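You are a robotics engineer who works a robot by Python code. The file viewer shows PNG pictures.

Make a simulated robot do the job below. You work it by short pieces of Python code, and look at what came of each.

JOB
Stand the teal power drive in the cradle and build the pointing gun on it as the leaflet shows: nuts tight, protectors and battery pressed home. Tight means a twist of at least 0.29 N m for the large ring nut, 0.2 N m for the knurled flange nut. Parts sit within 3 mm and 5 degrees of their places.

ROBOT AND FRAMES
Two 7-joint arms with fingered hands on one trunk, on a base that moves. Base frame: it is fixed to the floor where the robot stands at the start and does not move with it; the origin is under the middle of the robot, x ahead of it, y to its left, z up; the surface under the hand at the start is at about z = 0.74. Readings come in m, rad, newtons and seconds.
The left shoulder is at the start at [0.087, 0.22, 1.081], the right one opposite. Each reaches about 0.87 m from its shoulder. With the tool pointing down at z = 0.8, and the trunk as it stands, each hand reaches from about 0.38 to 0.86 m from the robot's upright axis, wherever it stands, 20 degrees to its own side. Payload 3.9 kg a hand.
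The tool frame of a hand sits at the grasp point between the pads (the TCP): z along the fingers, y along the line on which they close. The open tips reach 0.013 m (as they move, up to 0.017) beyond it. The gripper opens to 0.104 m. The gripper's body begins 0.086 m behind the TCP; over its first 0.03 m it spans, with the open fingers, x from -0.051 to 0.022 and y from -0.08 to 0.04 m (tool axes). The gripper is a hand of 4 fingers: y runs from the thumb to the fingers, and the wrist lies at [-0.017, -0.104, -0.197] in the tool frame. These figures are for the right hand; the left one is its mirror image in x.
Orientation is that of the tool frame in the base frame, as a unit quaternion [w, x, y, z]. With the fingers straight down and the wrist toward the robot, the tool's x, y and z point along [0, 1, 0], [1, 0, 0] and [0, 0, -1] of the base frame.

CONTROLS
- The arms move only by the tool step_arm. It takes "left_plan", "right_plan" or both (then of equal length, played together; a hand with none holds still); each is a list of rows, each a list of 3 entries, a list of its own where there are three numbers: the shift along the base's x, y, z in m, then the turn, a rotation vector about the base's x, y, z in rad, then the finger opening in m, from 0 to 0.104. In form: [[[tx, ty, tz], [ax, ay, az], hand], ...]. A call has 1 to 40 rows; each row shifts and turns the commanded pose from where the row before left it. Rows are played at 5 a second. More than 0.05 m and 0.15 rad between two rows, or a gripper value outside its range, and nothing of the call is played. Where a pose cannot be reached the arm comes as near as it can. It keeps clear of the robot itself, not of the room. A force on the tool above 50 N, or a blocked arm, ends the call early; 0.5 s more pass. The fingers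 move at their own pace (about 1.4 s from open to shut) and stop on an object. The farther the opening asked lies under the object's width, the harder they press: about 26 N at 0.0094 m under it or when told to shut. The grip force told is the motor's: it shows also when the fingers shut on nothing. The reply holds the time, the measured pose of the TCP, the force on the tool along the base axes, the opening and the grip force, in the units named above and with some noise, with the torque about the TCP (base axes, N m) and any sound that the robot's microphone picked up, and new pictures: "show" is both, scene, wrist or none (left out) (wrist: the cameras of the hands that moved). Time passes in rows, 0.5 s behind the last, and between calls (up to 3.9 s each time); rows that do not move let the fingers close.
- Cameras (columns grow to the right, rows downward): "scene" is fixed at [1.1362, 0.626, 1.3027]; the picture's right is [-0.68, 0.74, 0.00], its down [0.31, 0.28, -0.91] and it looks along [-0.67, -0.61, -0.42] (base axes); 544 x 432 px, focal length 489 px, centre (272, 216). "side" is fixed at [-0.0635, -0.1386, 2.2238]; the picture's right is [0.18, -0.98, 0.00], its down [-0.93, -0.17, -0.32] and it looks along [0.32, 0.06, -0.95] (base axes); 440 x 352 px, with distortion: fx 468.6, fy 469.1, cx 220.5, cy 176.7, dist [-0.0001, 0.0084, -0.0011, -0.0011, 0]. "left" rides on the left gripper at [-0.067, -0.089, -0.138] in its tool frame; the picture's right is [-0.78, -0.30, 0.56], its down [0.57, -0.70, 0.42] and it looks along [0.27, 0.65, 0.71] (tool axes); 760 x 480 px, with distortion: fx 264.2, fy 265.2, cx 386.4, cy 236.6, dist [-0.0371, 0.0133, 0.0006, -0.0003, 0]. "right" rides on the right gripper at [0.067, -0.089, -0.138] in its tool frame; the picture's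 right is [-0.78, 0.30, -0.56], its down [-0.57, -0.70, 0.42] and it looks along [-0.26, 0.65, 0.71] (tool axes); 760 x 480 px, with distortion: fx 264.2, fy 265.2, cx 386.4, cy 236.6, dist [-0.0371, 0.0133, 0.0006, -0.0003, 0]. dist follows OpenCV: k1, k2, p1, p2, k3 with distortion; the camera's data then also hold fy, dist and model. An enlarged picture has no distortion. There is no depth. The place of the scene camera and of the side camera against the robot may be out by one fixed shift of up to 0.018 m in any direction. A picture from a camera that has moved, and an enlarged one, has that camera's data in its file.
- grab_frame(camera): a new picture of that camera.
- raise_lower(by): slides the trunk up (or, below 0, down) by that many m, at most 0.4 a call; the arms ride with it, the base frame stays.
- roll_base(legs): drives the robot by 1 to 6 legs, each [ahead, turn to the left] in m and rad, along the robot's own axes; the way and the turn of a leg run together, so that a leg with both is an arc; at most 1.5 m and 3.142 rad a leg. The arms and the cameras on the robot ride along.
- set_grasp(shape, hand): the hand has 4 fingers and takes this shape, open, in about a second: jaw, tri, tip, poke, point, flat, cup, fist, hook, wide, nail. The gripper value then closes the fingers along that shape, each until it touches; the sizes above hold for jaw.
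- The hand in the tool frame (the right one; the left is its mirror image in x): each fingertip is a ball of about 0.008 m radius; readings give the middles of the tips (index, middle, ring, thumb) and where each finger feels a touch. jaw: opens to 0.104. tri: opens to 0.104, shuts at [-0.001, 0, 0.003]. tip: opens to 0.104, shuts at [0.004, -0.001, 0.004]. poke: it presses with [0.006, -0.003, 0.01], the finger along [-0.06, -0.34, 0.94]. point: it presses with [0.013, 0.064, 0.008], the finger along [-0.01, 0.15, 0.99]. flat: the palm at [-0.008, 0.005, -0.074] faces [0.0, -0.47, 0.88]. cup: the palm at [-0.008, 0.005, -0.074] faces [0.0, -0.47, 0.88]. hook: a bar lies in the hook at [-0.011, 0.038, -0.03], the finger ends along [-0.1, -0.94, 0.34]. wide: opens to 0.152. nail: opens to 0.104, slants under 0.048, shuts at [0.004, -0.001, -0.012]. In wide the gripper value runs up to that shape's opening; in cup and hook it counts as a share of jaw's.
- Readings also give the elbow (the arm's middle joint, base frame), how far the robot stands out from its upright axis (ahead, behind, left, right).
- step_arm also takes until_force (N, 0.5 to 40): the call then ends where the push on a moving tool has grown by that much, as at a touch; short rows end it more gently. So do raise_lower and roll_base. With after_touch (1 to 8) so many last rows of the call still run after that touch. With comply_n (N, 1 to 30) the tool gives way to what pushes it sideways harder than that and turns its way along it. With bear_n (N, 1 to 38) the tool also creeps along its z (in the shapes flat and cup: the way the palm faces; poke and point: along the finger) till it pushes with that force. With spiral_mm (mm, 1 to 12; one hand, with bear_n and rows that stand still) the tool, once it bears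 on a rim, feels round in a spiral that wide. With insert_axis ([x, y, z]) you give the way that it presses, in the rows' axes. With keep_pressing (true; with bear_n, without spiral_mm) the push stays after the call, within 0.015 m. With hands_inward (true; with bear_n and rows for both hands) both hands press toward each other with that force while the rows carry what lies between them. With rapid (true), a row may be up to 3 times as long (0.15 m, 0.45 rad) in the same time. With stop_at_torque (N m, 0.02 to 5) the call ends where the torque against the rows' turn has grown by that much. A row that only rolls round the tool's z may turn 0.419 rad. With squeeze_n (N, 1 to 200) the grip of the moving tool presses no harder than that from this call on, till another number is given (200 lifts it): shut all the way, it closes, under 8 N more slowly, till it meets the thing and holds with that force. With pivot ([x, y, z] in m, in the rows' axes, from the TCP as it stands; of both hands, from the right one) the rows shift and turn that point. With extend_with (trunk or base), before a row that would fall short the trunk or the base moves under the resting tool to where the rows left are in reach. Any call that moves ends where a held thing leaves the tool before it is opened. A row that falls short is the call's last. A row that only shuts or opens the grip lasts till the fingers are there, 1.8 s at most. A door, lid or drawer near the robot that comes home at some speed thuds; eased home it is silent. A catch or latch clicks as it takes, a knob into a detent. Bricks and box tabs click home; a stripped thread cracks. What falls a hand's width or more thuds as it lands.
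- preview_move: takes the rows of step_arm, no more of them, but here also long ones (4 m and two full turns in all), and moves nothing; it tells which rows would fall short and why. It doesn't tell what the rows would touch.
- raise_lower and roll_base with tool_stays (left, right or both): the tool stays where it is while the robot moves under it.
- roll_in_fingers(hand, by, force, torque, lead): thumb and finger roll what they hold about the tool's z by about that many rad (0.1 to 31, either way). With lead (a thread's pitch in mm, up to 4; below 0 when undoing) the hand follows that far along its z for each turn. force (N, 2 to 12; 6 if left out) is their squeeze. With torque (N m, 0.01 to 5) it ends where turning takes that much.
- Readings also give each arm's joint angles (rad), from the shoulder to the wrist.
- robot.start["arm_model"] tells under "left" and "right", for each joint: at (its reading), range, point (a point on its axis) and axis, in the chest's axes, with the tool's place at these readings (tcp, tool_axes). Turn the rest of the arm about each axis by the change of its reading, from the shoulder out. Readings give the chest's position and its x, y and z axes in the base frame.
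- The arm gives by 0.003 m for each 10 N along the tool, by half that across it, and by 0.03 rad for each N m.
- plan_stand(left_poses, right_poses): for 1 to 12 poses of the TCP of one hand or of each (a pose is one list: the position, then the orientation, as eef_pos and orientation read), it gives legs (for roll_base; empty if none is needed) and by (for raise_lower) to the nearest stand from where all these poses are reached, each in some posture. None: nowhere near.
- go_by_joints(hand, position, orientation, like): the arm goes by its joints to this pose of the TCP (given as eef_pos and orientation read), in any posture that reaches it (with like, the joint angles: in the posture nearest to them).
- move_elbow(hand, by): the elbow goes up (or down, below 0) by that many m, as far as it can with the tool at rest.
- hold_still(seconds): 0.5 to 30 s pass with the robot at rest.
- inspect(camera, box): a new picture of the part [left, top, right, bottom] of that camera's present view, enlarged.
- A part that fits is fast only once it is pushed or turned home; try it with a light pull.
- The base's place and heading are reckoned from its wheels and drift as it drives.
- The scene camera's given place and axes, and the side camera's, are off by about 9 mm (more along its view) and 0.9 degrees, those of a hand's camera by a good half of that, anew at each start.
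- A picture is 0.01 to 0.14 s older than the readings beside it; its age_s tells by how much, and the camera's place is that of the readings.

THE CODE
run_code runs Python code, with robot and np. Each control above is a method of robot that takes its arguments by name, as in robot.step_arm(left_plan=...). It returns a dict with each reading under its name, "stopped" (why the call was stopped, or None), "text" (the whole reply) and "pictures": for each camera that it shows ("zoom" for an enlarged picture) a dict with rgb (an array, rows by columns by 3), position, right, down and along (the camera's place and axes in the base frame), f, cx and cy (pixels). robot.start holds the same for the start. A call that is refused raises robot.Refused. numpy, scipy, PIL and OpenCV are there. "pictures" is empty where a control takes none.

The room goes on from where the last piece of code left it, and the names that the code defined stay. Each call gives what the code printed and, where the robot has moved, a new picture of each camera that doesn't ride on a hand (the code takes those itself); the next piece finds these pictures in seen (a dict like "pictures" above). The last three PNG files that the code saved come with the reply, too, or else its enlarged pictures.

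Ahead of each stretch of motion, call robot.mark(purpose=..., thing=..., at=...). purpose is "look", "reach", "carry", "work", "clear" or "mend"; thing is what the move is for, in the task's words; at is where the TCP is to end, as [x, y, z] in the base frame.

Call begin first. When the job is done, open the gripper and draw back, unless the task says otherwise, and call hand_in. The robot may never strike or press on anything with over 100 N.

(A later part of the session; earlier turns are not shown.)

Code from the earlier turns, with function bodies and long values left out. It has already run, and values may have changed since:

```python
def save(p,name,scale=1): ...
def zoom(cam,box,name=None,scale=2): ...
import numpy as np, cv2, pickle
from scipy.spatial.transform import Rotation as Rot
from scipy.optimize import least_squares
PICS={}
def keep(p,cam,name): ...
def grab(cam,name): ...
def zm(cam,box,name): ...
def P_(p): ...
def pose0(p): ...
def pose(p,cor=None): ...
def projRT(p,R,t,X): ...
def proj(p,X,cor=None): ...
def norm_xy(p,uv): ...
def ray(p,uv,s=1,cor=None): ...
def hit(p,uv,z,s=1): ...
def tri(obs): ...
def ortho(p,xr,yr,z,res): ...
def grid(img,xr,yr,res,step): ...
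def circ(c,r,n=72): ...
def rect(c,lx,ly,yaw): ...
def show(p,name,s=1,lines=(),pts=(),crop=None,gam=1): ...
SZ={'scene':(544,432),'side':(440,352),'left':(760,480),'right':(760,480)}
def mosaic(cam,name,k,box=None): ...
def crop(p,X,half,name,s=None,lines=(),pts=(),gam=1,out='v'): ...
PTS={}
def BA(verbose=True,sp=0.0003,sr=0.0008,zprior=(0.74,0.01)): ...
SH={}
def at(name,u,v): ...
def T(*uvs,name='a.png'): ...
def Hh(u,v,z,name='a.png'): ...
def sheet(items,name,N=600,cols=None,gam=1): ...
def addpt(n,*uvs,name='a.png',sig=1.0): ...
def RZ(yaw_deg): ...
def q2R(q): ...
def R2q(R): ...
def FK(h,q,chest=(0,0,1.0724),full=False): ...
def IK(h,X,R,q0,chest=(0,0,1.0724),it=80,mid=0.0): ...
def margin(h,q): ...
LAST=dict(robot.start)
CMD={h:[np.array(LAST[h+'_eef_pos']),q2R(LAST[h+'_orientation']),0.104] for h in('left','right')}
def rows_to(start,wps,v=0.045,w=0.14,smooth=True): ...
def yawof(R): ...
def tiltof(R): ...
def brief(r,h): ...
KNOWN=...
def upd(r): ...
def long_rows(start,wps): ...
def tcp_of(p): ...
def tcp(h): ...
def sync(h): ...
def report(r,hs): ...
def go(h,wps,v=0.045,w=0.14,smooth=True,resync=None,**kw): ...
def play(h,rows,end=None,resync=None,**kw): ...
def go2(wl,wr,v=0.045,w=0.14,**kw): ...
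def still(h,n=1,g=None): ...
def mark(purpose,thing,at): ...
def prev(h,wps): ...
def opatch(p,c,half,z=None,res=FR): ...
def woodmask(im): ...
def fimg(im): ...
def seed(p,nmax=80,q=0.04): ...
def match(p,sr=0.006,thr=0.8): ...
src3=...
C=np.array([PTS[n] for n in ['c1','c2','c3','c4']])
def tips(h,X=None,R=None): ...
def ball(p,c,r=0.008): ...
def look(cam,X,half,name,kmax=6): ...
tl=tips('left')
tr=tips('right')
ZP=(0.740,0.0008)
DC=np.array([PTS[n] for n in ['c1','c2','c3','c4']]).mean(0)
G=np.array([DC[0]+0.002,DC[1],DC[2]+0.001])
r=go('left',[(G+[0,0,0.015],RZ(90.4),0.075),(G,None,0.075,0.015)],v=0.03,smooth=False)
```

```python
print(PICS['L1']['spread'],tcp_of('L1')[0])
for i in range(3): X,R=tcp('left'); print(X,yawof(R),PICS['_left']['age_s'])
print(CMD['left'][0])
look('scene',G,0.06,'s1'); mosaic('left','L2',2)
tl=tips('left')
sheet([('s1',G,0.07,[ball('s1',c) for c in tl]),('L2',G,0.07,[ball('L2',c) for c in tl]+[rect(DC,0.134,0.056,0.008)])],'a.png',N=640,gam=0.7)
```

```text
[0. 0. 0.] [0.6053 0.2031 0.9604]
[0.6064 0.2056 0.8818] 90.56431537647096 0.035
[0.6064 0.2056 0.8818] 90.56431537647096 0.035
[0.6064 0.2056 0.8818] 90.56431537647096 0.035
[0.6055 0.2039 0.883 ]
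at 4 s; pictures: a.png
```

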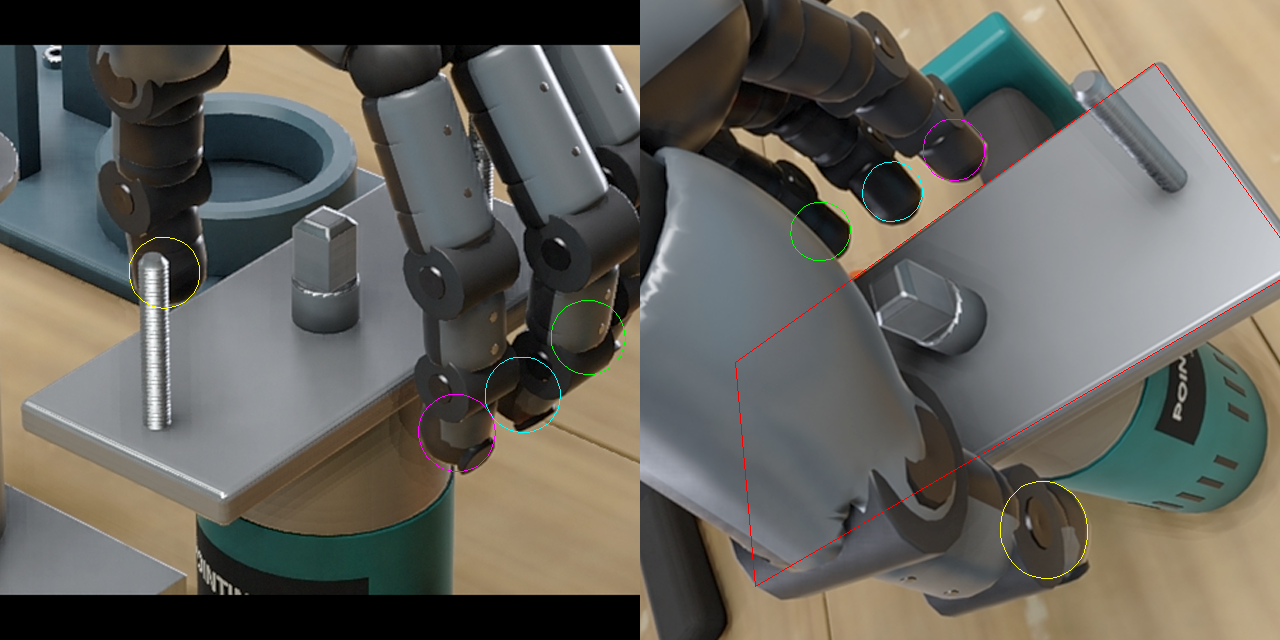

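```python
SH['a.png'][2][1]['src']='L2'
print(addpt('st2',(1086,83)),addpt('sq',(893,283)),addpt('c4',(1160,66)))
match('L2',thr=0.72)
e=BA(2,sp=0.0007,sr=0.002,zprior=ZP)
for n in 'st1 st2 sq ring'.split(): print(n,PTS[n])
DC=np.array([PTS[n] for n in ['c1','c2','c3','c4']]).mean(0); print(DC)
```

```text
(array([0.6597, 0.2044, 0.9224]), array([0.2, 0.5, 0.6, 0.4, 1. ])) (array([0.6042, 0.2038, 0.9077]), array([0.8, 1.3, 0.7, 0.8, 2.5])) (array([0.6702, 0.2325, 0.8814]), array([0.6, 0.5, 0.9]))
L2 matched 16 median off mm [ 1.01 -0.34  0.  ] sd [1.42 0.64 0.  ]
scene rot mrad [ 1.3  6.9 20.8] mm [13.7 10.6 -9.5] sd [0.4 3.5 1.6 2.8 1.2 3.3]
side rot mrad [-3.8  3.2  0.8] mm [-11.5  -0.7  -1.8] sd [0.9 1.6 3.6 3.2 1.9 6.1]
left rot mrad [-9.8  1.8 -4. ] mm [-0.1 -1.2 11. ] sd [2.4 2.  2.9 0.9 0.9 1.5]
right rot mrad [-4.1 -5.1 -0.8] mm [ 3.2  5.4 -9.9] sd [3.1 3.2 3.3 2.5 1.7 2.2]
table z 0.7400 +- 0.0008 cost 97.7 n 272
  L1 25 med 0.20 [] [ 0.9  0.3 -0.3  0.6 -0.2  0.3]
  L2 19 med 0.14 [('sq', np.float64(6.5))] [-0.7 -0.4  0.3 -0.7 -0.  -0.5]
  leftM 36 med 0.33 [] [-0.9  0.2 -0.3  0.1  0.1  0.3]
  rightM 20 med 0.39 [] [-0.3 -0.4 -0.1  0.1  0.2 -0.1]
  sceneM 44 med 0.23 [] [0. 0. 0. 0. 0. 0.]
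  sideM 64 med 0.35 [('f66', np.float64(6.4))] [0. 0. 0. 0. 0. 0.]
  sideM1 21 med 0.25 [] [0. 0. 0. 0. 0. 0.]
st1 [0.5479 0.2038 0.9234]
st2 [0.6598 0.2048 0.9232]
sq [0.6038 0.2039 0.9089]
ring [ 0.4022 -0.0018  0.7683]
[0.6038 0.2043 0.8822]
at 4 s; pictures: none, as the robot has not moved
```

```python
r=play('left',[[[0,0,-0.0015],[0,0,0],0.075],[[0,0,0],[0,0,0],0.03],[[0,0,0],[0,0,0],0.03]])
print(r['left_fingertips'])
mark('carry','teal power drive',[0.4025,-0.002,0.888])
r=go('left',[(CMD['left'][0]+[0,0,0.03],None,None,0.01)])
print(r['left_fingertips'])
X,R=tcp('left')
look('scene',[0.6,0.24,0.84],0.11,'s1'); mosaic('left','L3',2,[380,120,760,480])
show('s1','a.png',1.6)
```

```text
left t 5.7 pos [0.6066, 0.2044, 0.8811] yaw 90.5 tilt [-0.1  0.1] F [-0.4, 1.8, 0.7] T [-0.02, 0.01, 0.01] open 0.0489 grip 26.1 stop None
    left_mean force: [-0.27, 1.01, 0.32] | left_touch: [[-0.0101, 0.0292, 0.0034], [0.011, 0.0275, 0.004], [0.0325, 0.0277, 0.0007], [0.0005, -0.0296, 0.003]] | right_mean force: [-0.09, -0.14, 0.23] | left joints allow a turn about the tool's z of: [5.236, -0.524]
    cam-tcp [0.6059 0.204  0.8811] yaw 90.51 tilt [-0.13  0.14] minus cmd mm [ 0.3  0.1 -0.4] q [ 1.72  0.89 -1.74  1.66  1.52 -1.79  2.63]
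[[-0.0101, 0.0333, 0.0041], [0.0104, 0.0337, 0.0036], [0.0324, 0.0337, 0.0003], [0.0011, -0.0347, 0.0034]]
left t 7.2 pos [0.6057, 0.2037, 0.9179] yaw 90.6 tilt [0.2 0.1] F [-0.7, 0.0, 0.7] T [0.01, -0.01, 0.03] open 0.028 grip 0.2 stop stopped in row 3 (left hand): the held thing left the tool; the commanded pose is now the measured one
    left joints allow a turn about the tool's z of: [5.236, -1.047] | stopped in row 3 (left hand): the held thing left the tool; the commanded pose is now the measured one
    cam-tcp [0.6066 0.2046 0.9189] yaw 90.59 tilt [ 0.33 -0.02] minus cmd mm [1.  0.6 7.4] q [ 1.76  0.92 -1.7   1.67  1.55 -1.84  2.6 ]
[[-0.0093, 0.0218, 0.0038], [0.0113, 0.023, 0.0042], [0.0311, 0.0229, 0.001], [-0.0005, -0.0232, 0.0028]]
at 7 s; pictures: scene, side, a.png
```

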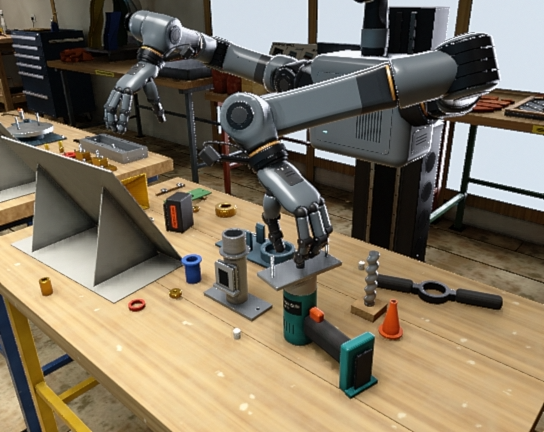

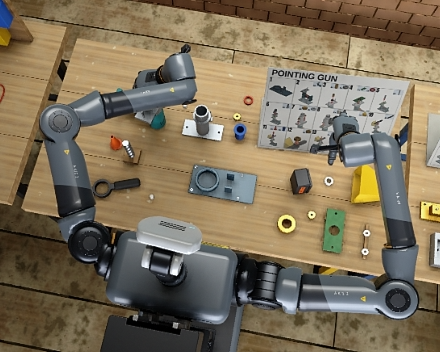

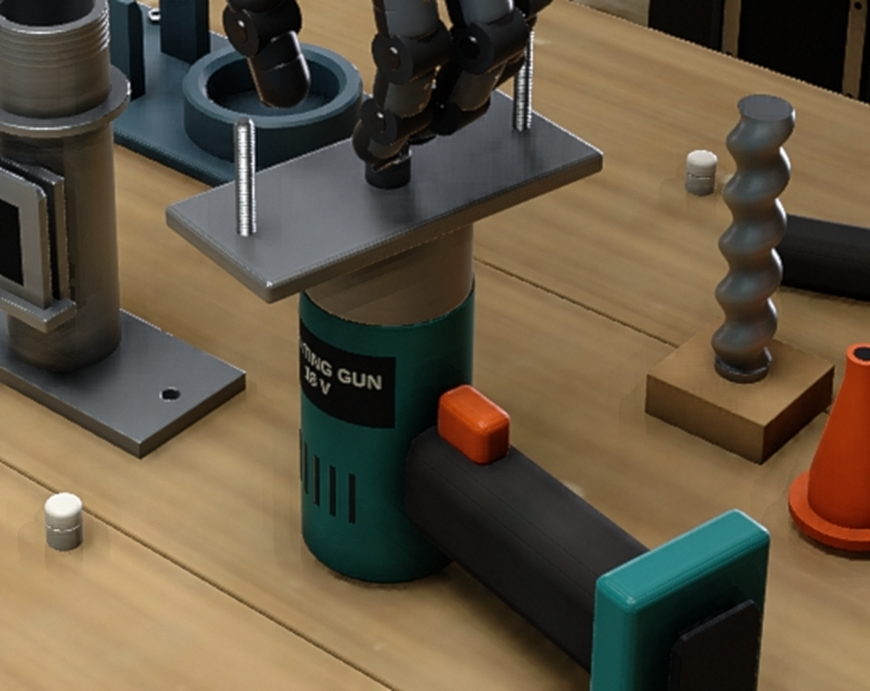

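```python
look('scene',[0.62,0.22,0.86],0.09,'s1'); look('side',[0.62,0.22,0.86],0.09,'s2')
Dn=[0.615,0.22,0.88]
sheet([('s1',Dn,0.085),('L3',Dn,0.075),('s2',Dn,0.1)],'a.png',N=640,gam=0.8)
```

```text
at 7 s; pictures: a.png
```

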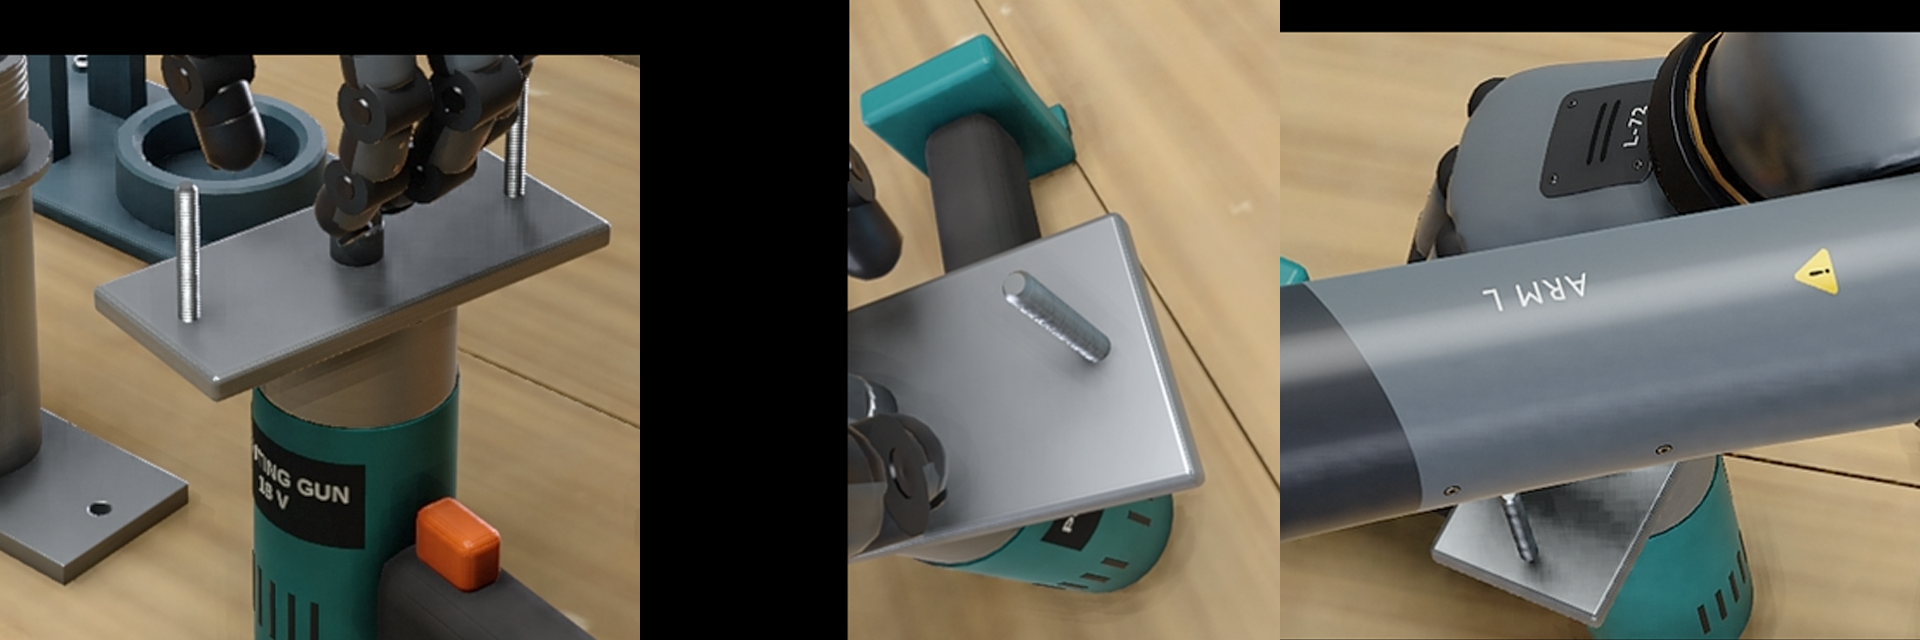

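```python
def fit2d(model,meas):
    A=np.array(model)[:,:2]; B=np.array(meas)[:,:2]; a=A-A.mean(0); b=B-B.mean(0)
    th=np.arctan2((a[:,0]*b[:,1]-a[:,1]*b[:,0]).sum(),(a*b).sum()); Rm=np.array([[np.cos(th),-np.sin(th)],[np.sin(th),np.cos(th)]])
    t=B.mean(0)-Rm@A.mean(0); return t,np.degrees(th),(np.linalg.norm(A@Rm.T+t-B,axis=1)*1e3).round(1)
m=[(0.067,-0.028),(0.067,0.028),(-0.067,0.028),(0.067,0.028),(0.067,-0.028),(-0.067,0.028),(-0.067,-0.028)]
ms=[Hh(*q,0.8815) for q in [(95,293),(217,381),(609,228),(1114,213),(1203,481),(1432,552),(1601,620)]]
t,th,e=fit2d(m,ms); print(t,th,e)
DC=np.array([t[0],t[1],0.882]); DY=th
look('scene',[0.63,0.26,0.81],0.12,'s3')
Rz=Rot.from_euler('z',th,degrees=True)
L=[rect(DC,0.134,0.056,np.radians(th)),rect(DC-[0,0,0.008],0.134,0.056,np.radians(th)),circ(DC-[0,0,0.04],0.028),circ(DC-[0,0,0.142],0.028)]
sheet([('s1',DC-[0,0,0.02],0.07,L),('s3',[0.63,0.27,0.8],0.11,L)],'a.png',N=800,gam=0.7)
```

```text
[0.5862 0.2089] -13.34166027526802 [0.6 1.4 0.9 0.8 1.6 0.8 1. ]
at 7 s; pictures: a.png
```

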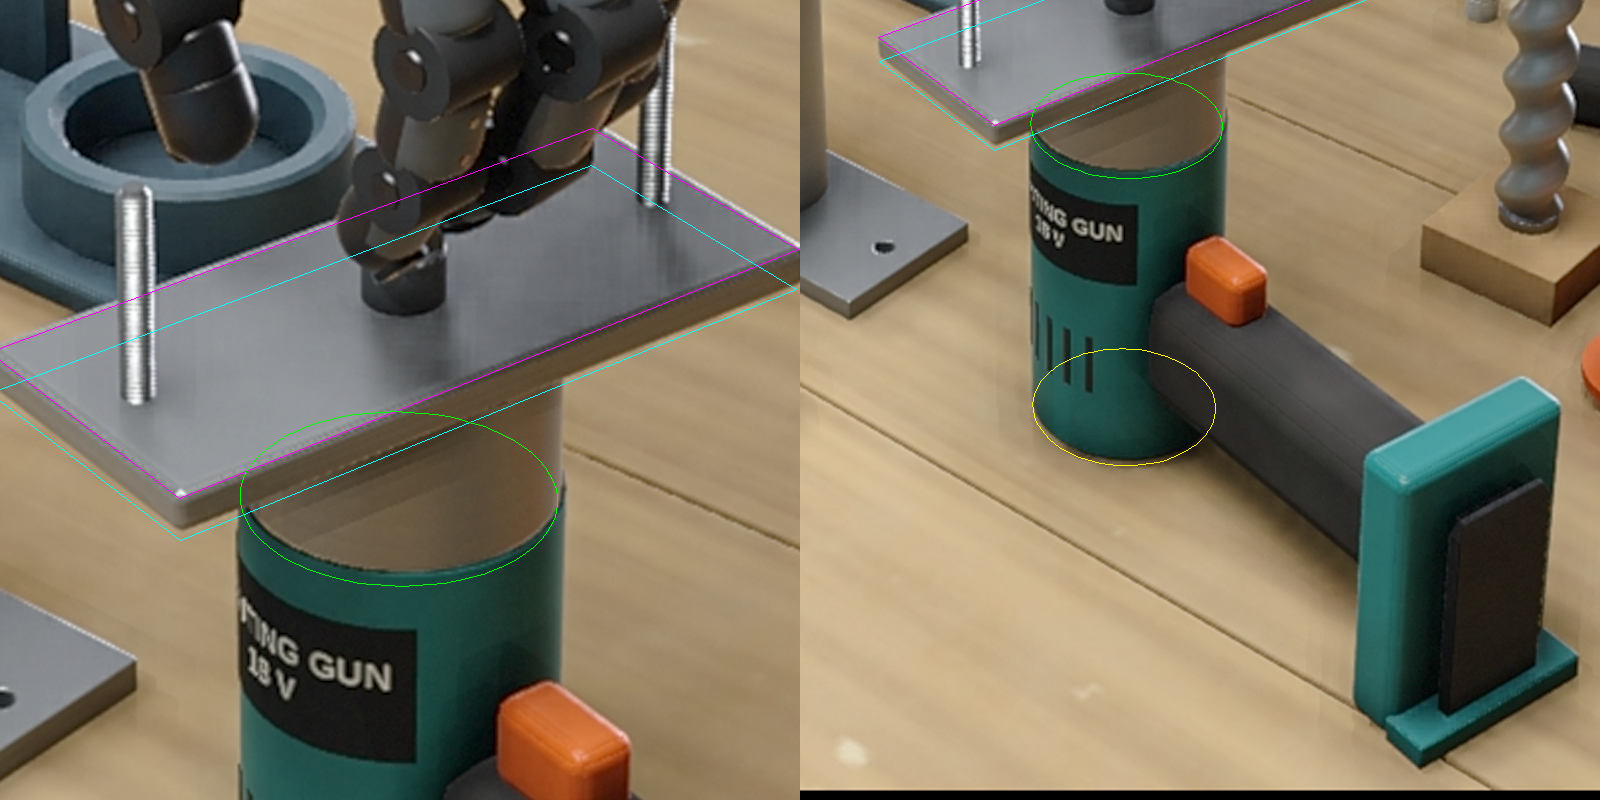

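```python
def RT(yaw,lean=0,roll=0):
    # lean>0: the fingers' side (tool y) rises; roll: about tool y
    R=RZ(yaw); x=R.apply([1,0,0]); Rl=Rot.from_rotvec(-x*np.radians(lean))*R
    return Rot.from_rotvec(Rl.apply([0,1,0])*np.radians(roll))*Rl
Rg=RT(90+DY,8); print(Rg.apply([0,1,0]),Rg.apply([0,0,1]))
G=DC-0.003*Rg.apply([1,0,0]); G[2]=0.863
wps=[([G[0],G[1],0.921],Rg,0.09,0.005),(G,None,0.088,0.02)]
print(robot.preview_move(left_plan=long_rows(CMD['left'],wps+[(G+[0,0,0.17],None,None),([0.5,0.1,1.04],RT(0,8),None),([0.405,0,1.0],RT(-90,8),None),([0.402,0,0.869],None,None)]))['text'])
```

```text
[0.2285 0.9635 0.1392] [ 0.0321  0.1354 -0.9903]
every row is in reach
left fingertips at the last pose, as now bent (base frame): [[0.392, -0.024, 0.867], [0.412, -0.025, 0.868], [0.432, -0.024, 0.871], [0.401, 0.021, 0.862]]
at 7 s; pictures: scene, side
```

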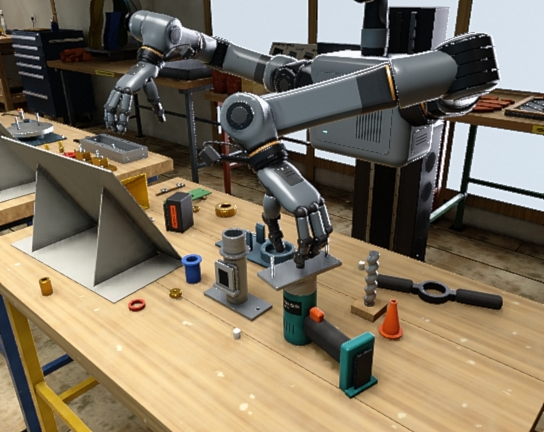

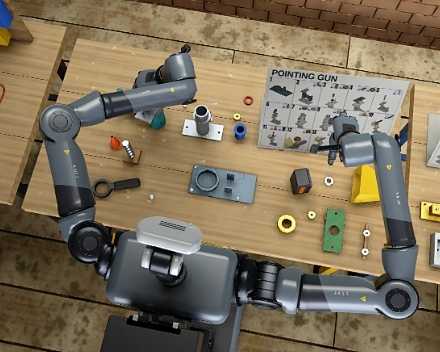

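```python
mark('mend','teal power drive',G)
r=go('left',[([G[0],G[1],0.921],Rg,0.09,0.004),(G,None,0.09,0.015)],smooth=False)
print(tips('left'))
if not r['stopped'] and np.linalg.norm(r['left_contact_force'])<3:
    r=play('left',still('left',2,0.0))
    print(r['left_fingertips'])
look('scene',G,0.06,'s1'); mosaic('left','L4',2,[380,120,760,480]); tl=tips('left')
L=[rect(DC,0.134,0.056,np.radians(DY))]
sheet([('s1',G,0.07,L),('L4',G,0.07,L)],'a.png',N=640,gam=0.7)
```

```text
left t 9.4 pos [0.5889, 0.2062, 0.8618] yaw 76.4 tilt [1.6 8. ] F [-0.4, -0.1, 1.3] T [0.0, 0.0, -0.03] open 0.0895 grip 0.1 stop None
    left joints allow a turn about the tool's z of: [2.094, -1.047]
    cam-tcp [0.5892 0.2069 0.862 ] yaw 76.48 tilt [1.76 7.92] minus cmd mm [ 0.1 -1.3 -1. ] q [ 1.77  0.91 -1.88  1.85  1.35 -1.73  2.58]
[[0.6131 0.2552 0.8655]
 [0.5903 0.2601 0.8656]
 [0.5683 0.2642 0.8687]
 [0.5772 0.1558 0.8516]]
left t 11.9 pos [0.5891, 0.2067, 0.8617] yaw 76.3 tilt [1.7 7.5] F [1.7, 1.5, 0.1] T [-0.2, -0.03, 0.0] open 0.0443 grip 26.2 stop None
    left_mean force: [0.35, 0.57, 0.0] | left_touch: [[-0.0085, 0.0265, 0.0018], [0.0101, 0.0275, 0.0035], [0.0333, 0.031, -0.009], [0.0021, -0.028, 0.004]] | right_mean force: [0.02, 0.07, -0.04] | left joints allow a turn about the tool's z of: [2.094, -1.047]
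    cam-tcp [0.589  0.2079 0.8614] yaw 76.48 tilt [1.78 7.45] minus cmd mm [-0.1 -0.3 -1.6] q [ 1.77  0.91 -1.88  1.86  1.35 -1.72  2.58]
[[-0.0098, 0.0294, 0.004], [0.0108, 0.0315, 0.004], [0.0333, 0.0303, 0.0004], [0.001, -0.0325, 0.0033]]
at 12 s; pictures: scene, side, a.png
```

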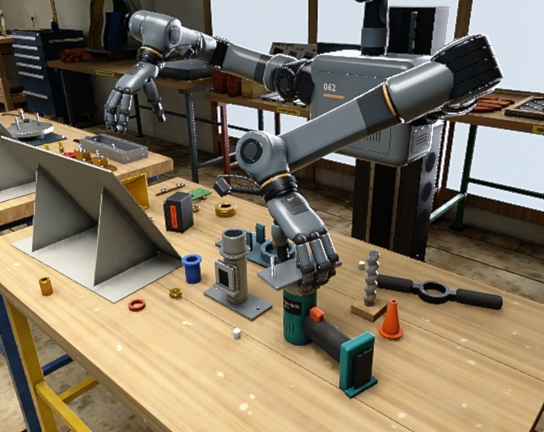

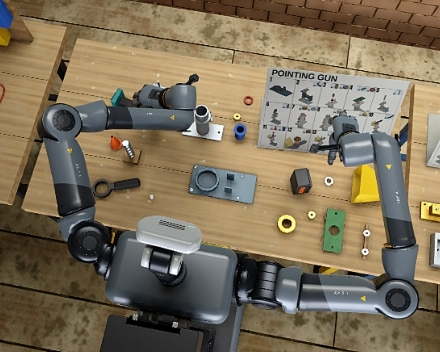

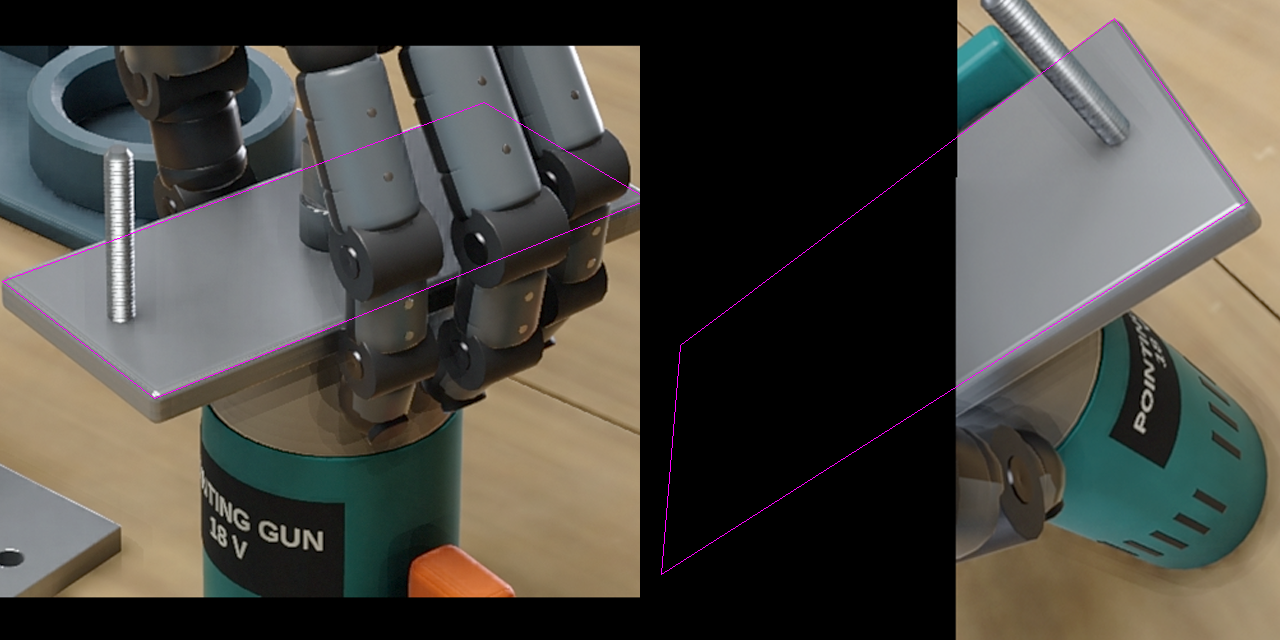

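```python
Xg,Rgr=tcp('left')
mark('carry','teal power drive',[0.4025,-0.002,0.868])
r=go('left',[(CMD['left'][0]+[0,0,0.015],None,None,0.003)],smooth=False)
print(r['left_fingertips'])
X,R=tcp('left')
look('scene',[0.61,0.26,0.83],0.12,'s1'); mosaic('left','L5',2,[380,120,760,480])
Dl=DC+[0,0,X[2]-Xg[2]]
L=[rect(Dl,0.134,0.056,np.radians(DY)),circ(Dl-[0,0,0.142],0.029)]
sheet([('s1',[0.61,0.26,0.83],0.125,L),('L5',G+[0.03,0,0],0.06,L)],'a.png',N=800,gam=0.7)
```

```text
left t 13.5 pos [0.5904, 0.2072, 0.8745] yaw 76.4 tilt [1.1 7.4] F [-0.4, 0.0, -13.7] T [-0.53, 0.04, 0.0] open 0.0424 grip 25.9 stop None
    left_touch: [[-0.0087, 0.0266, 0.0014], [0.0099, 0.0258, 0.0027], [0.0334, 0.0299, -0.0082], [0.0007, -0.0291, 0.0041]] | left joints allow a turn about the tool's z of: [5.236, -1.047]
    cam-tcp [0.59   0.2071 0.8762] yaw 76.43 tilt [1.21 7.31] minus cmd mm [ 0.9 -1.  -1.8] q [ 1.78  0.92 -1.86  1.86  1.38 -1.74  2.56]
[[-0.0091, 0.0305, 0.0041], [0.0111, 0.0309, 0.004], [0.0314, 0.0295, -0.0003], [0.0003, -0.0334, 0.0033]]
at 14 s; pictures: scene, side, a.png
```

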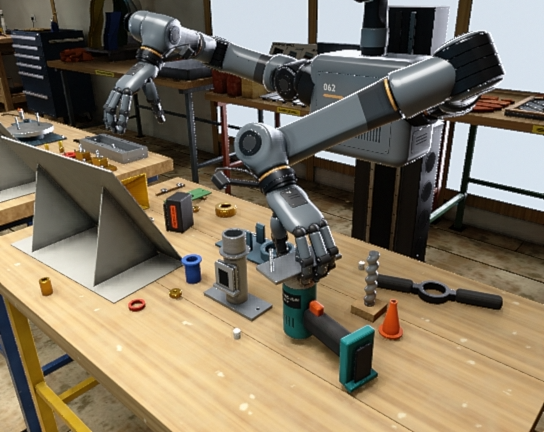

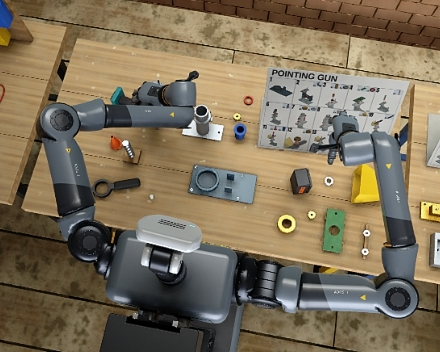

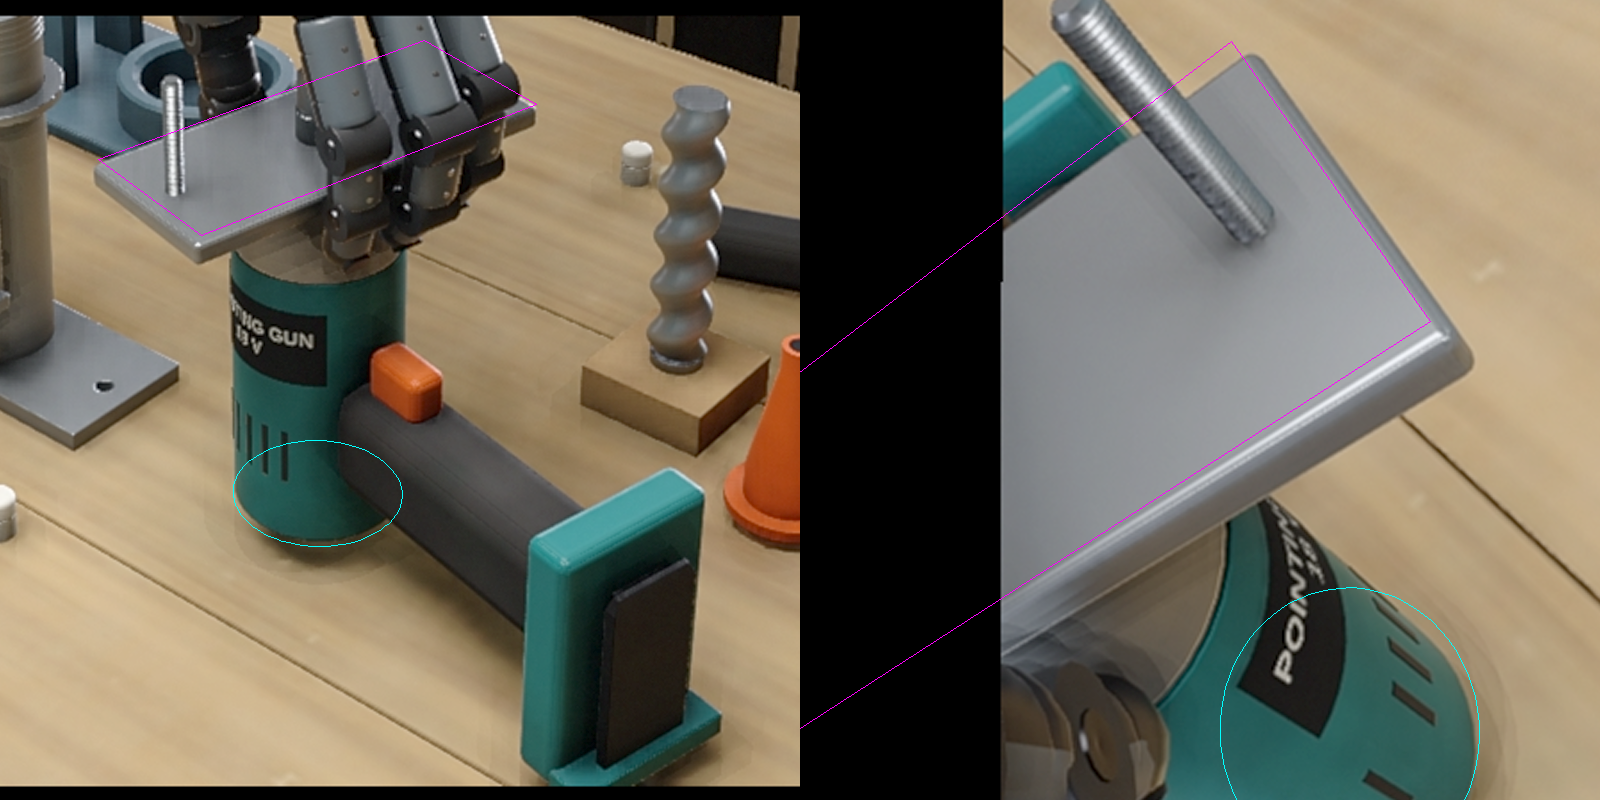

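```python
src7='''
def rows_to(start,wps,v=0.045,w=0.14,smooth=True):
    p,R,g=start; P=[np.array(p,float)]; Rs=[R]; G=[g]
    for wp in wps:
        p1=P[-1] if wp[0] is None else np.array(wp[0],float); R1=Rs[-1] if wp[1] is None else wp[1]; g1=G[-1] if wp[2] is None else wp[2]
        vv=wp[3] if len(wp)>3 else v; p0,Ra=P[-1],Rs[-1]; rv=(R1*Ra.inv()).as_rotvec()
        n=max(1,int(np.ceil(max(np.linalg.norm(p1-p0)/vv,np.linalg.norm(rv)/w)-1e-6)))
        for i in range(1,n+1): P.append(p0+(p1-p0)*i/n); Rs.append(Rot.from_rotvec(rv*i/n)*Ra); G.append(g1)
    for _ in range(int(smooth)):
        Pp=[P[0]]+P+[P[-1]]; Rp=[Rs[0]]+Rs+[Rs[-1]]
        P=[(Pp[i]+Pp[i+1])/2 for i in range(len(Pp)-1)]
        Rs=[Rot.from_rotvec((Rp[i+1]*Rp[i].inv()).as_rotvec()/2)*Rp[i] for i in range(len(Rp)-1)]; G=G+[G[-1]]
    return [[(P[i]-P[i-1]).tolist(),(Rs[i]*Rs[i-1].inv()).as_rotvec().tolist(),float(G[i])] for i in range(1,len(P))],[P[-1],Rs[-1],G[-1]]
def RT(yaw,lean=0,roll=0):
    R=RZ(yaw); x=R.apply([1,0,0]); Rl=Rot.from_rotvec(-x*np.radians(lean))*R
    return Rot.from_rotvec(Rl.apply([0,1,0])*np.radians(roll))*Rl
KNOWN+=['left joints allow','right joints allow']
'''
open('geo.py','a').write(src7); exec(src7)
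p0=CMD['left'][0]
wps=[(p0+[0,0,0.05],None,None,0.015),([0.575,0.195,1.03],RT(55,8),None,0.025),([0.50,0.11,1.05],RT(-5,8),None),([0.415,0.015,1.035],RT(-68,8),None),([0.3992,-0.002,0.97],RT(-90,8),None,0.025),([0.3992,-0.002,0.925],None,None,0.02)]
rows,end=rows_to(CMD['left'],wps,0.03,0.125,2); print(len(rows))
r=play('left',rows,end)
print(r['left_fingertips'])
look('scene',[0.40,-0.04,0.84],0.13,'s1'); look('side',[0.40,-0.05,0.84],0.1,'s2'); mosaic('left','L6',2,[380,120,760,480])
sheet([('s1',[0.40,-0.04,0.85],0.12),('s2',[0.40,-0.05,0.84],0.12),('L6',[0.37,-0.02,0.87],0.07)],'a.png',N=640,gam=0.7)
```

```text
36
left t 22.1 pos [0.3994, -0.0034, 0.924] yaw -90.1 tilt [ 0.3 -7.9] F [-0.2, 0.4, -12.9] T [0.49, 0.08, -0.02] open 0.0423 grip 26.0 stop None
    left_touch: [[-0.0072, 0.027, -0.0005], [0.01, 0.0264, 0.0032], [0.0321, 0.0287, -0.0083], [-0.0002, -0.0289, 0.0034]]
    cam-tcp [ 0.3998 -0.003   0.9246] yaw -90.20 tilt [ 0.3  -7.89] minus cmd mm [ 0.6 -1.  -0.4] q [ 0.96  1.14 -0.77  2.4   1.7  -1.   -0.2 ]
[[-0.0094, 0.0295, 0.0038], [0.0111, 0.0309, 0.004], [0.031, 0.0294, 0.0011], [0.0003, -0.0334, 0.0033]]
at 22 s; pictures: scene, side, a.png
```

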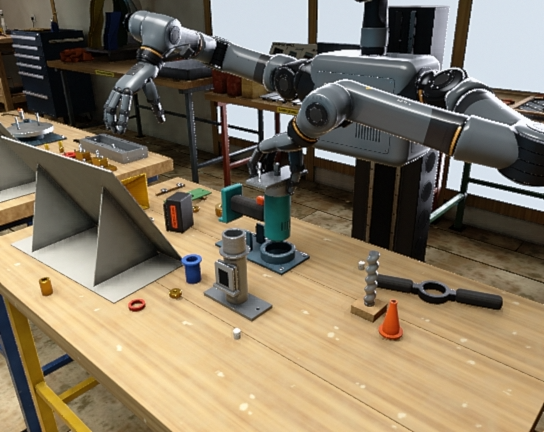

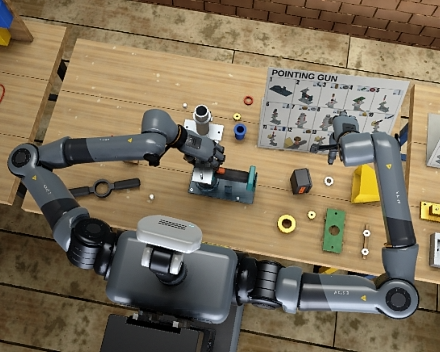

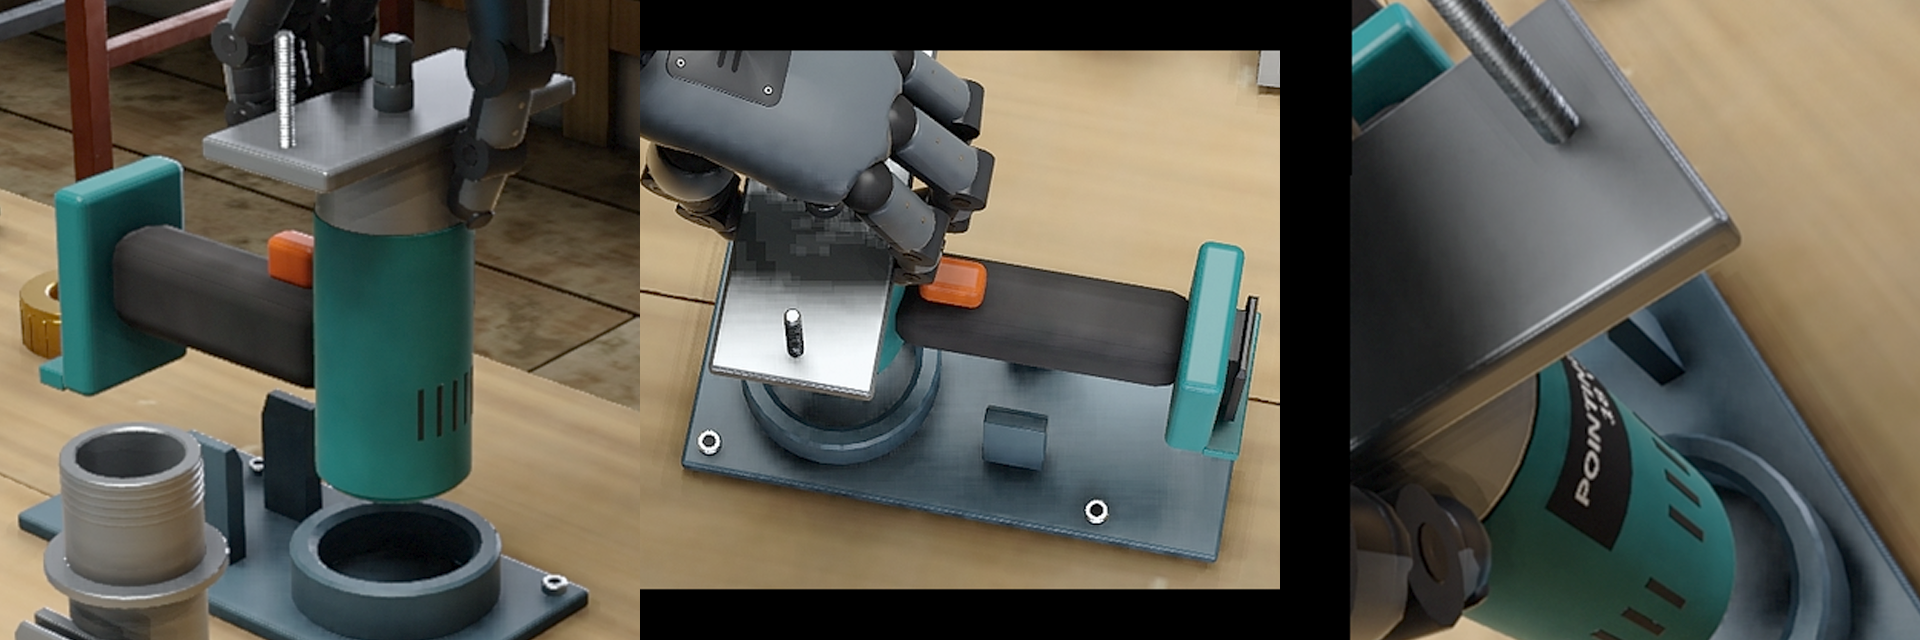

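```python
src8='''
def fitpose(X0,R0_,pts=(),sil=(),circs=(),name='a.png',prior=(0.01,0.1),extra=None):
    """pts: (model xyz,(u,v)); sil: (radius,(u,v)) outline of a cylinder round the model z; circs: (z,r,(u,v)) point on a circle"""
    def ry(uv):
        P,q=at(name,*uv); t,d=ray(P,q); return t,d[0]
    A=[(np.array(m,float),)+ry(uv) for m,uv in pts]; B=[(r,)+ry(uv) for r,uv in sil]; C=[(z,r)+ry(uv) for z,r,uv in circs]
    def res(x):
        R=Rot.from_rotvec(x[3:])*R0_; X=np.array(X0)+x[:3]; a=R.apply([0,0,1]); out=[]
        for m,t,d in A: w=X+R.apply(m)-t; out+=list(w-d*(w@d))
        for r,t,d in B: n=np.cross(a,d); out.append(abs((X-t)@n)/np.linalg.norm(n)-r)
        for z,r,t,d in C:
            th=np.linspace(0,2*np.pi,1440); Q=X+R.apply(np.stack([r*np.cos(th),r*np.sin(th),z+0*th],1))-t; out.append(np.linalg.norm(np.cross(Q,d),axis=1).min())
        return np.array(out)
    s=least_squares(lambda x:np.concatenate([res(x)/0.0003,x[:3]/prior[0],x[3:]/prior[1]]),np.zeros(6),loss='soft_l1',f_scale=2,x_scale=[1e-3]*3+[1e-2]*3)
    R=Rot.from_rotvec(s.x[3:])*R0_; X=np.array(X0)+s.x[:3]; e=res(s.x)*1e3; n=3*len(A)
    print('fit',X,'tilt xy deg',np.degrees(R.apply([0,0,1])[:2]).round(2),'yaw %.2f'%np.degrees(np.arctan2(*R.apply([1,0,0])[[1,0]])),'err',np.linalg.norm(e[:n].reshape(-1,3),axis=1).round(1),e[n:].round(1))
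    return X,R
def fit2d(model,meas):
    A=np.array(model)[:,:2]; B=np.array(meas)[:,:2]; a=A-A.mean(0); b=B-B.mean(0)
    th=np.arctan2((a[:,0]*b[:,1]-a[:,1]*b[:,0]).sum(),(a*b).sum()); Rm=np.array([[np.cos(th),-np.sin(th)],[np.sin(th),np.cos(th)]])
    t=B.mean(0)-Rm@A.mean(0); return t,np.degrees(th),(np.linalg.norm(A@Rm.T+t-B,axis=1)*1e3).round(1)
'''
open('geo.py','a').write(src8); exec(src8)
Xd,Rd=fitpose([0.402,-0.002,0.94],Rot.identity(),pts=[((0.056,0,0.041),(283,32)),((0,0,0.0265),(393,36)),((-0.056,0,0.041),(792,316)),((0.0668,-0.028,0),(204,140)),((0.0668,0.028,0),(327,175)),((-0.0668,0.028,0),(574,79)),((-0.0668,0.028,0),(711,366)),((-0.0668,-0.028,0),(871,391)),((-0.0668,0.028,0),(1730,220))],
 sil=[(0.029,(314,240)),(0.029,(474,240)),(0.029,(315,460)),(0.029,(472,460))])
print('bottom',Xd+Rd.apply([0,0,-0.142]))
RC=np.array([0.4024,-0.0018,0.768])
L=[Xd+Rd.apply(circ([0,0,-0.139],0.029)),circ(RC,0.0385),circ(RC,0.033),circ(RC-[0,0,0.003],0.0298),Xd+Rd.apply(rect([0,0,0],0.134,0.056,0)),Xd+Rd.apply([[0,-0.03,-0.073],[0,-0.16,-0.073]])]
sheet([('s1',[0.40,-0.0,0.79],0.055,L),('sideM',RC,0.05,L[1:4]),('L6',[0.39,-0.0,0.78],0.06,L)],'b.png',N=640,gam=0.7)
for q in [(1203,243),(1241,246),(1221,386),(1183,383)]: print(Hh(*q,Xd[2]-0.142+0.085))
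```

```text
fit [ 0.4011 -0.0013  0.9432] tilt xy deg [-1.39 -0.51] yaw 0.50 err [0.4 0.1 0.8 0.4 0.3 1.  0.2 0.4 1.1] [-0.4  0.   0.4  0. ]
bottom [ 0.4045 -0.      0.8013]
[ 0.4296 -0.1346  0.8862]
[ 0.4309 -0.1484  0.8862]
[ 0.3766 -0.1496  0.8862]
[ 0.3753 -0.136   0.8862]
at 22 s; pictures: b.png
```

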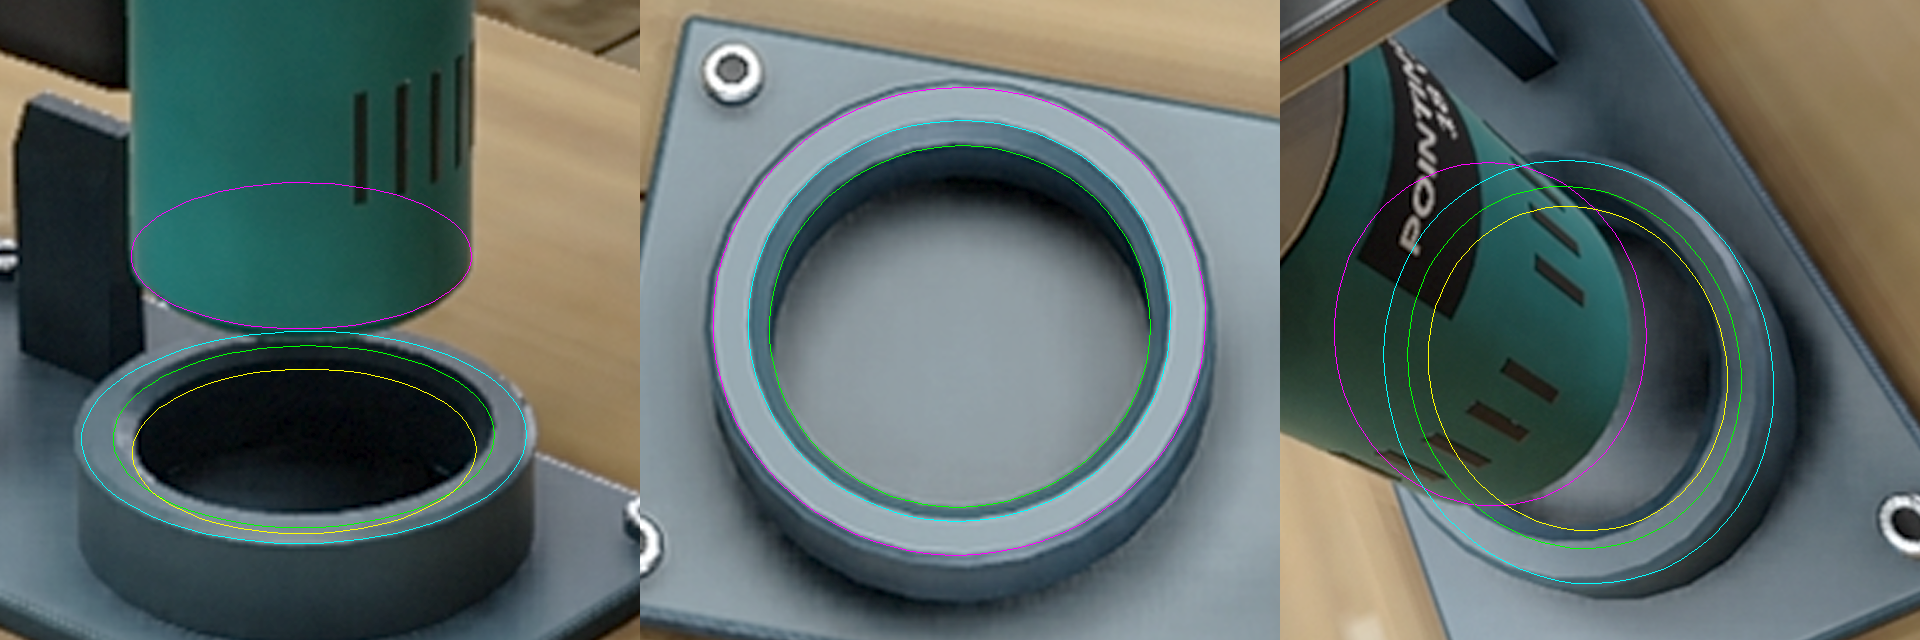

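```python
def retarget(h,Xo,Ro,Xt,Rt):
    """commanded hand pose that brings the held object from (Xo,Ro) to (Xt,Rt)"""
    dR=Rt*Ro.inv(); p,R,g=CMD[h]; return np.array(Xt)+dR.apply(p-np.array(Xo)),dR*R
B=Xd+Rd.apply([0,0,-0.142])+[0.0008,-0.0004,0]
p1,R1=retarget('left',B,Rd,[0.4022,-0.002,0.785],Rot.identity()); print(p1)
mark('carry','teal power drive',p1-[0,0,0.039])
r=go('left',[(p1,R1,None,0.008),(p1-[0,0,0.045],None,None,0.005)],smooth=0,until_force=11)
print('bottom z about',r['left_eef_pos'][2]-(p1[2]-0.785))
look('scene',[0.40,-0.04,0.82],0.13,'s1'); show('s1','a.png',1.6,lines=[rect([0.4022,-0.002,0.888],0.134,0.056,0)])
```

```text
[ 0.3991 -0.0024  0.9088]
left t 25.3 pos [0.3991, -0.003, 0.8709] yaw -90.3 tilt [-1.3 -8.6] F [0.4, 0.2, -11.3] T [0.42, 0.09, 0.01] open 0.0423 grip 26.1 stop stopped in row 12 (left hand): the force on the tool changed by as much as was asked; the commanded pose now lies on the row's line, as far along as the tool got
    left_touch: [[-0.0081, 0.027, -0.0002], [0.01, 0.0255, 0.0031], [0.0325, 0.0295, -0.0078], [0.0009, -0.0284, 0.0035]] | stopped in row 12 (left hand): the force on the tool changed by as much as was asked; the commanded pose now lies on the row's line, as far along as the tool got
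    cam-tcp [ 0.3999 -0.0023  0.872 ] yaw -90.14 tilt [-1.33 -8.4 ] minus cmd mm [0.8 0.1 8.2] q [ 0.86  1.11 -0.86  2.38  1.61 -0.94 -0.26]
bottom z about 0.7470719573395483
at 25 s; pictures: scene, side, a.png
```

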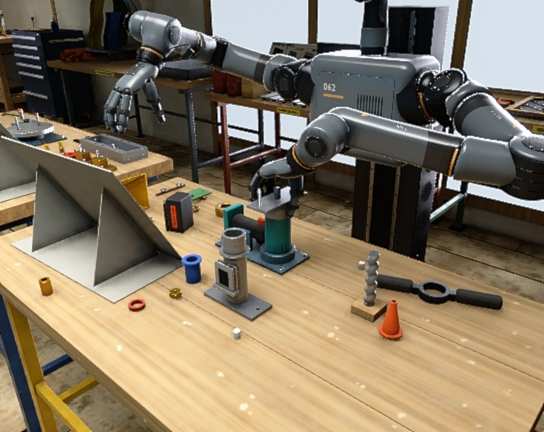

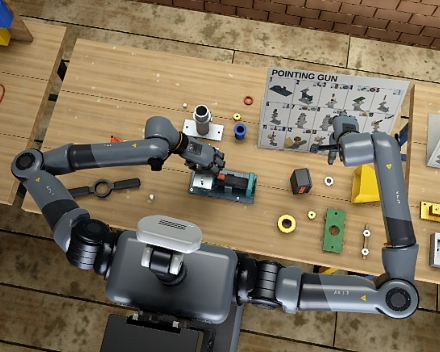

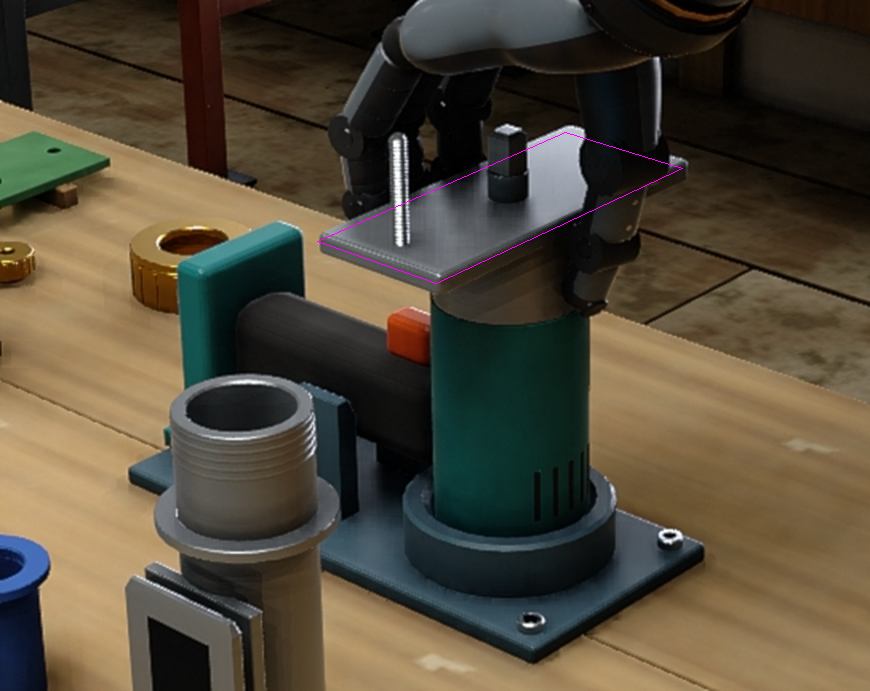

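```python
r=go('left',[(CMD['left'][0]-[0,0,0.0045],None,None,0.0025)],smooth=0)
sheet([('sideM',[0.48,-0.392,0.745],0.025),('rightM',[0.48,-0.392,0.745],0.025),('sideM',[0.722,-0.088,0.745],0.025),('leftM',[0.722,-0.088,0.745],0.025),('sceneM',[0.722,-0.088,0.745],0.025),('sceneM',[0.815,-0.268,0.755],0.025),('leftM',[0.815,-0.268,0.755],0.025),('sceneM',[0.48,-0.392,0.745],0.025)],'a.png',N=450,cols=4)
sheet([('sideM',[0.48,-0.52,0.79],0.1),('rightM',[0.48,-0.52,0.79],0.1),('sceneM',[0.48,-0.52,0.79],0.1)],'b.png',N=640)
```

```text
left t 26.2 pos [0.3988, -0.003, 0.8705] yaw -90.3 tilt [-1.1 -8.7] F [1.8, 1.0, -1.8] T [0.43, 0.04, -0.01] open 0.042 grip 26.1 stop None
    left_touch: [[-0.0071, 0.027, -0.0011], [0.0102, 0.0257, 0.0029], [0.0318, 0.0297, -0.0081], [0.0012, -0.0289, 0.0044]]
    cam-tcp [ 0.399  -0.0026  0.8721] yaw -90.19 tilt [-1.07 -8.67] minus cmd mm [-0.8 -0.3  4.6] q [ 0.86  1.11 -0.86  2.38  1.61 -0.94 -0.26]
at 26 s; pictures: scene, side, a.png, b.png
```

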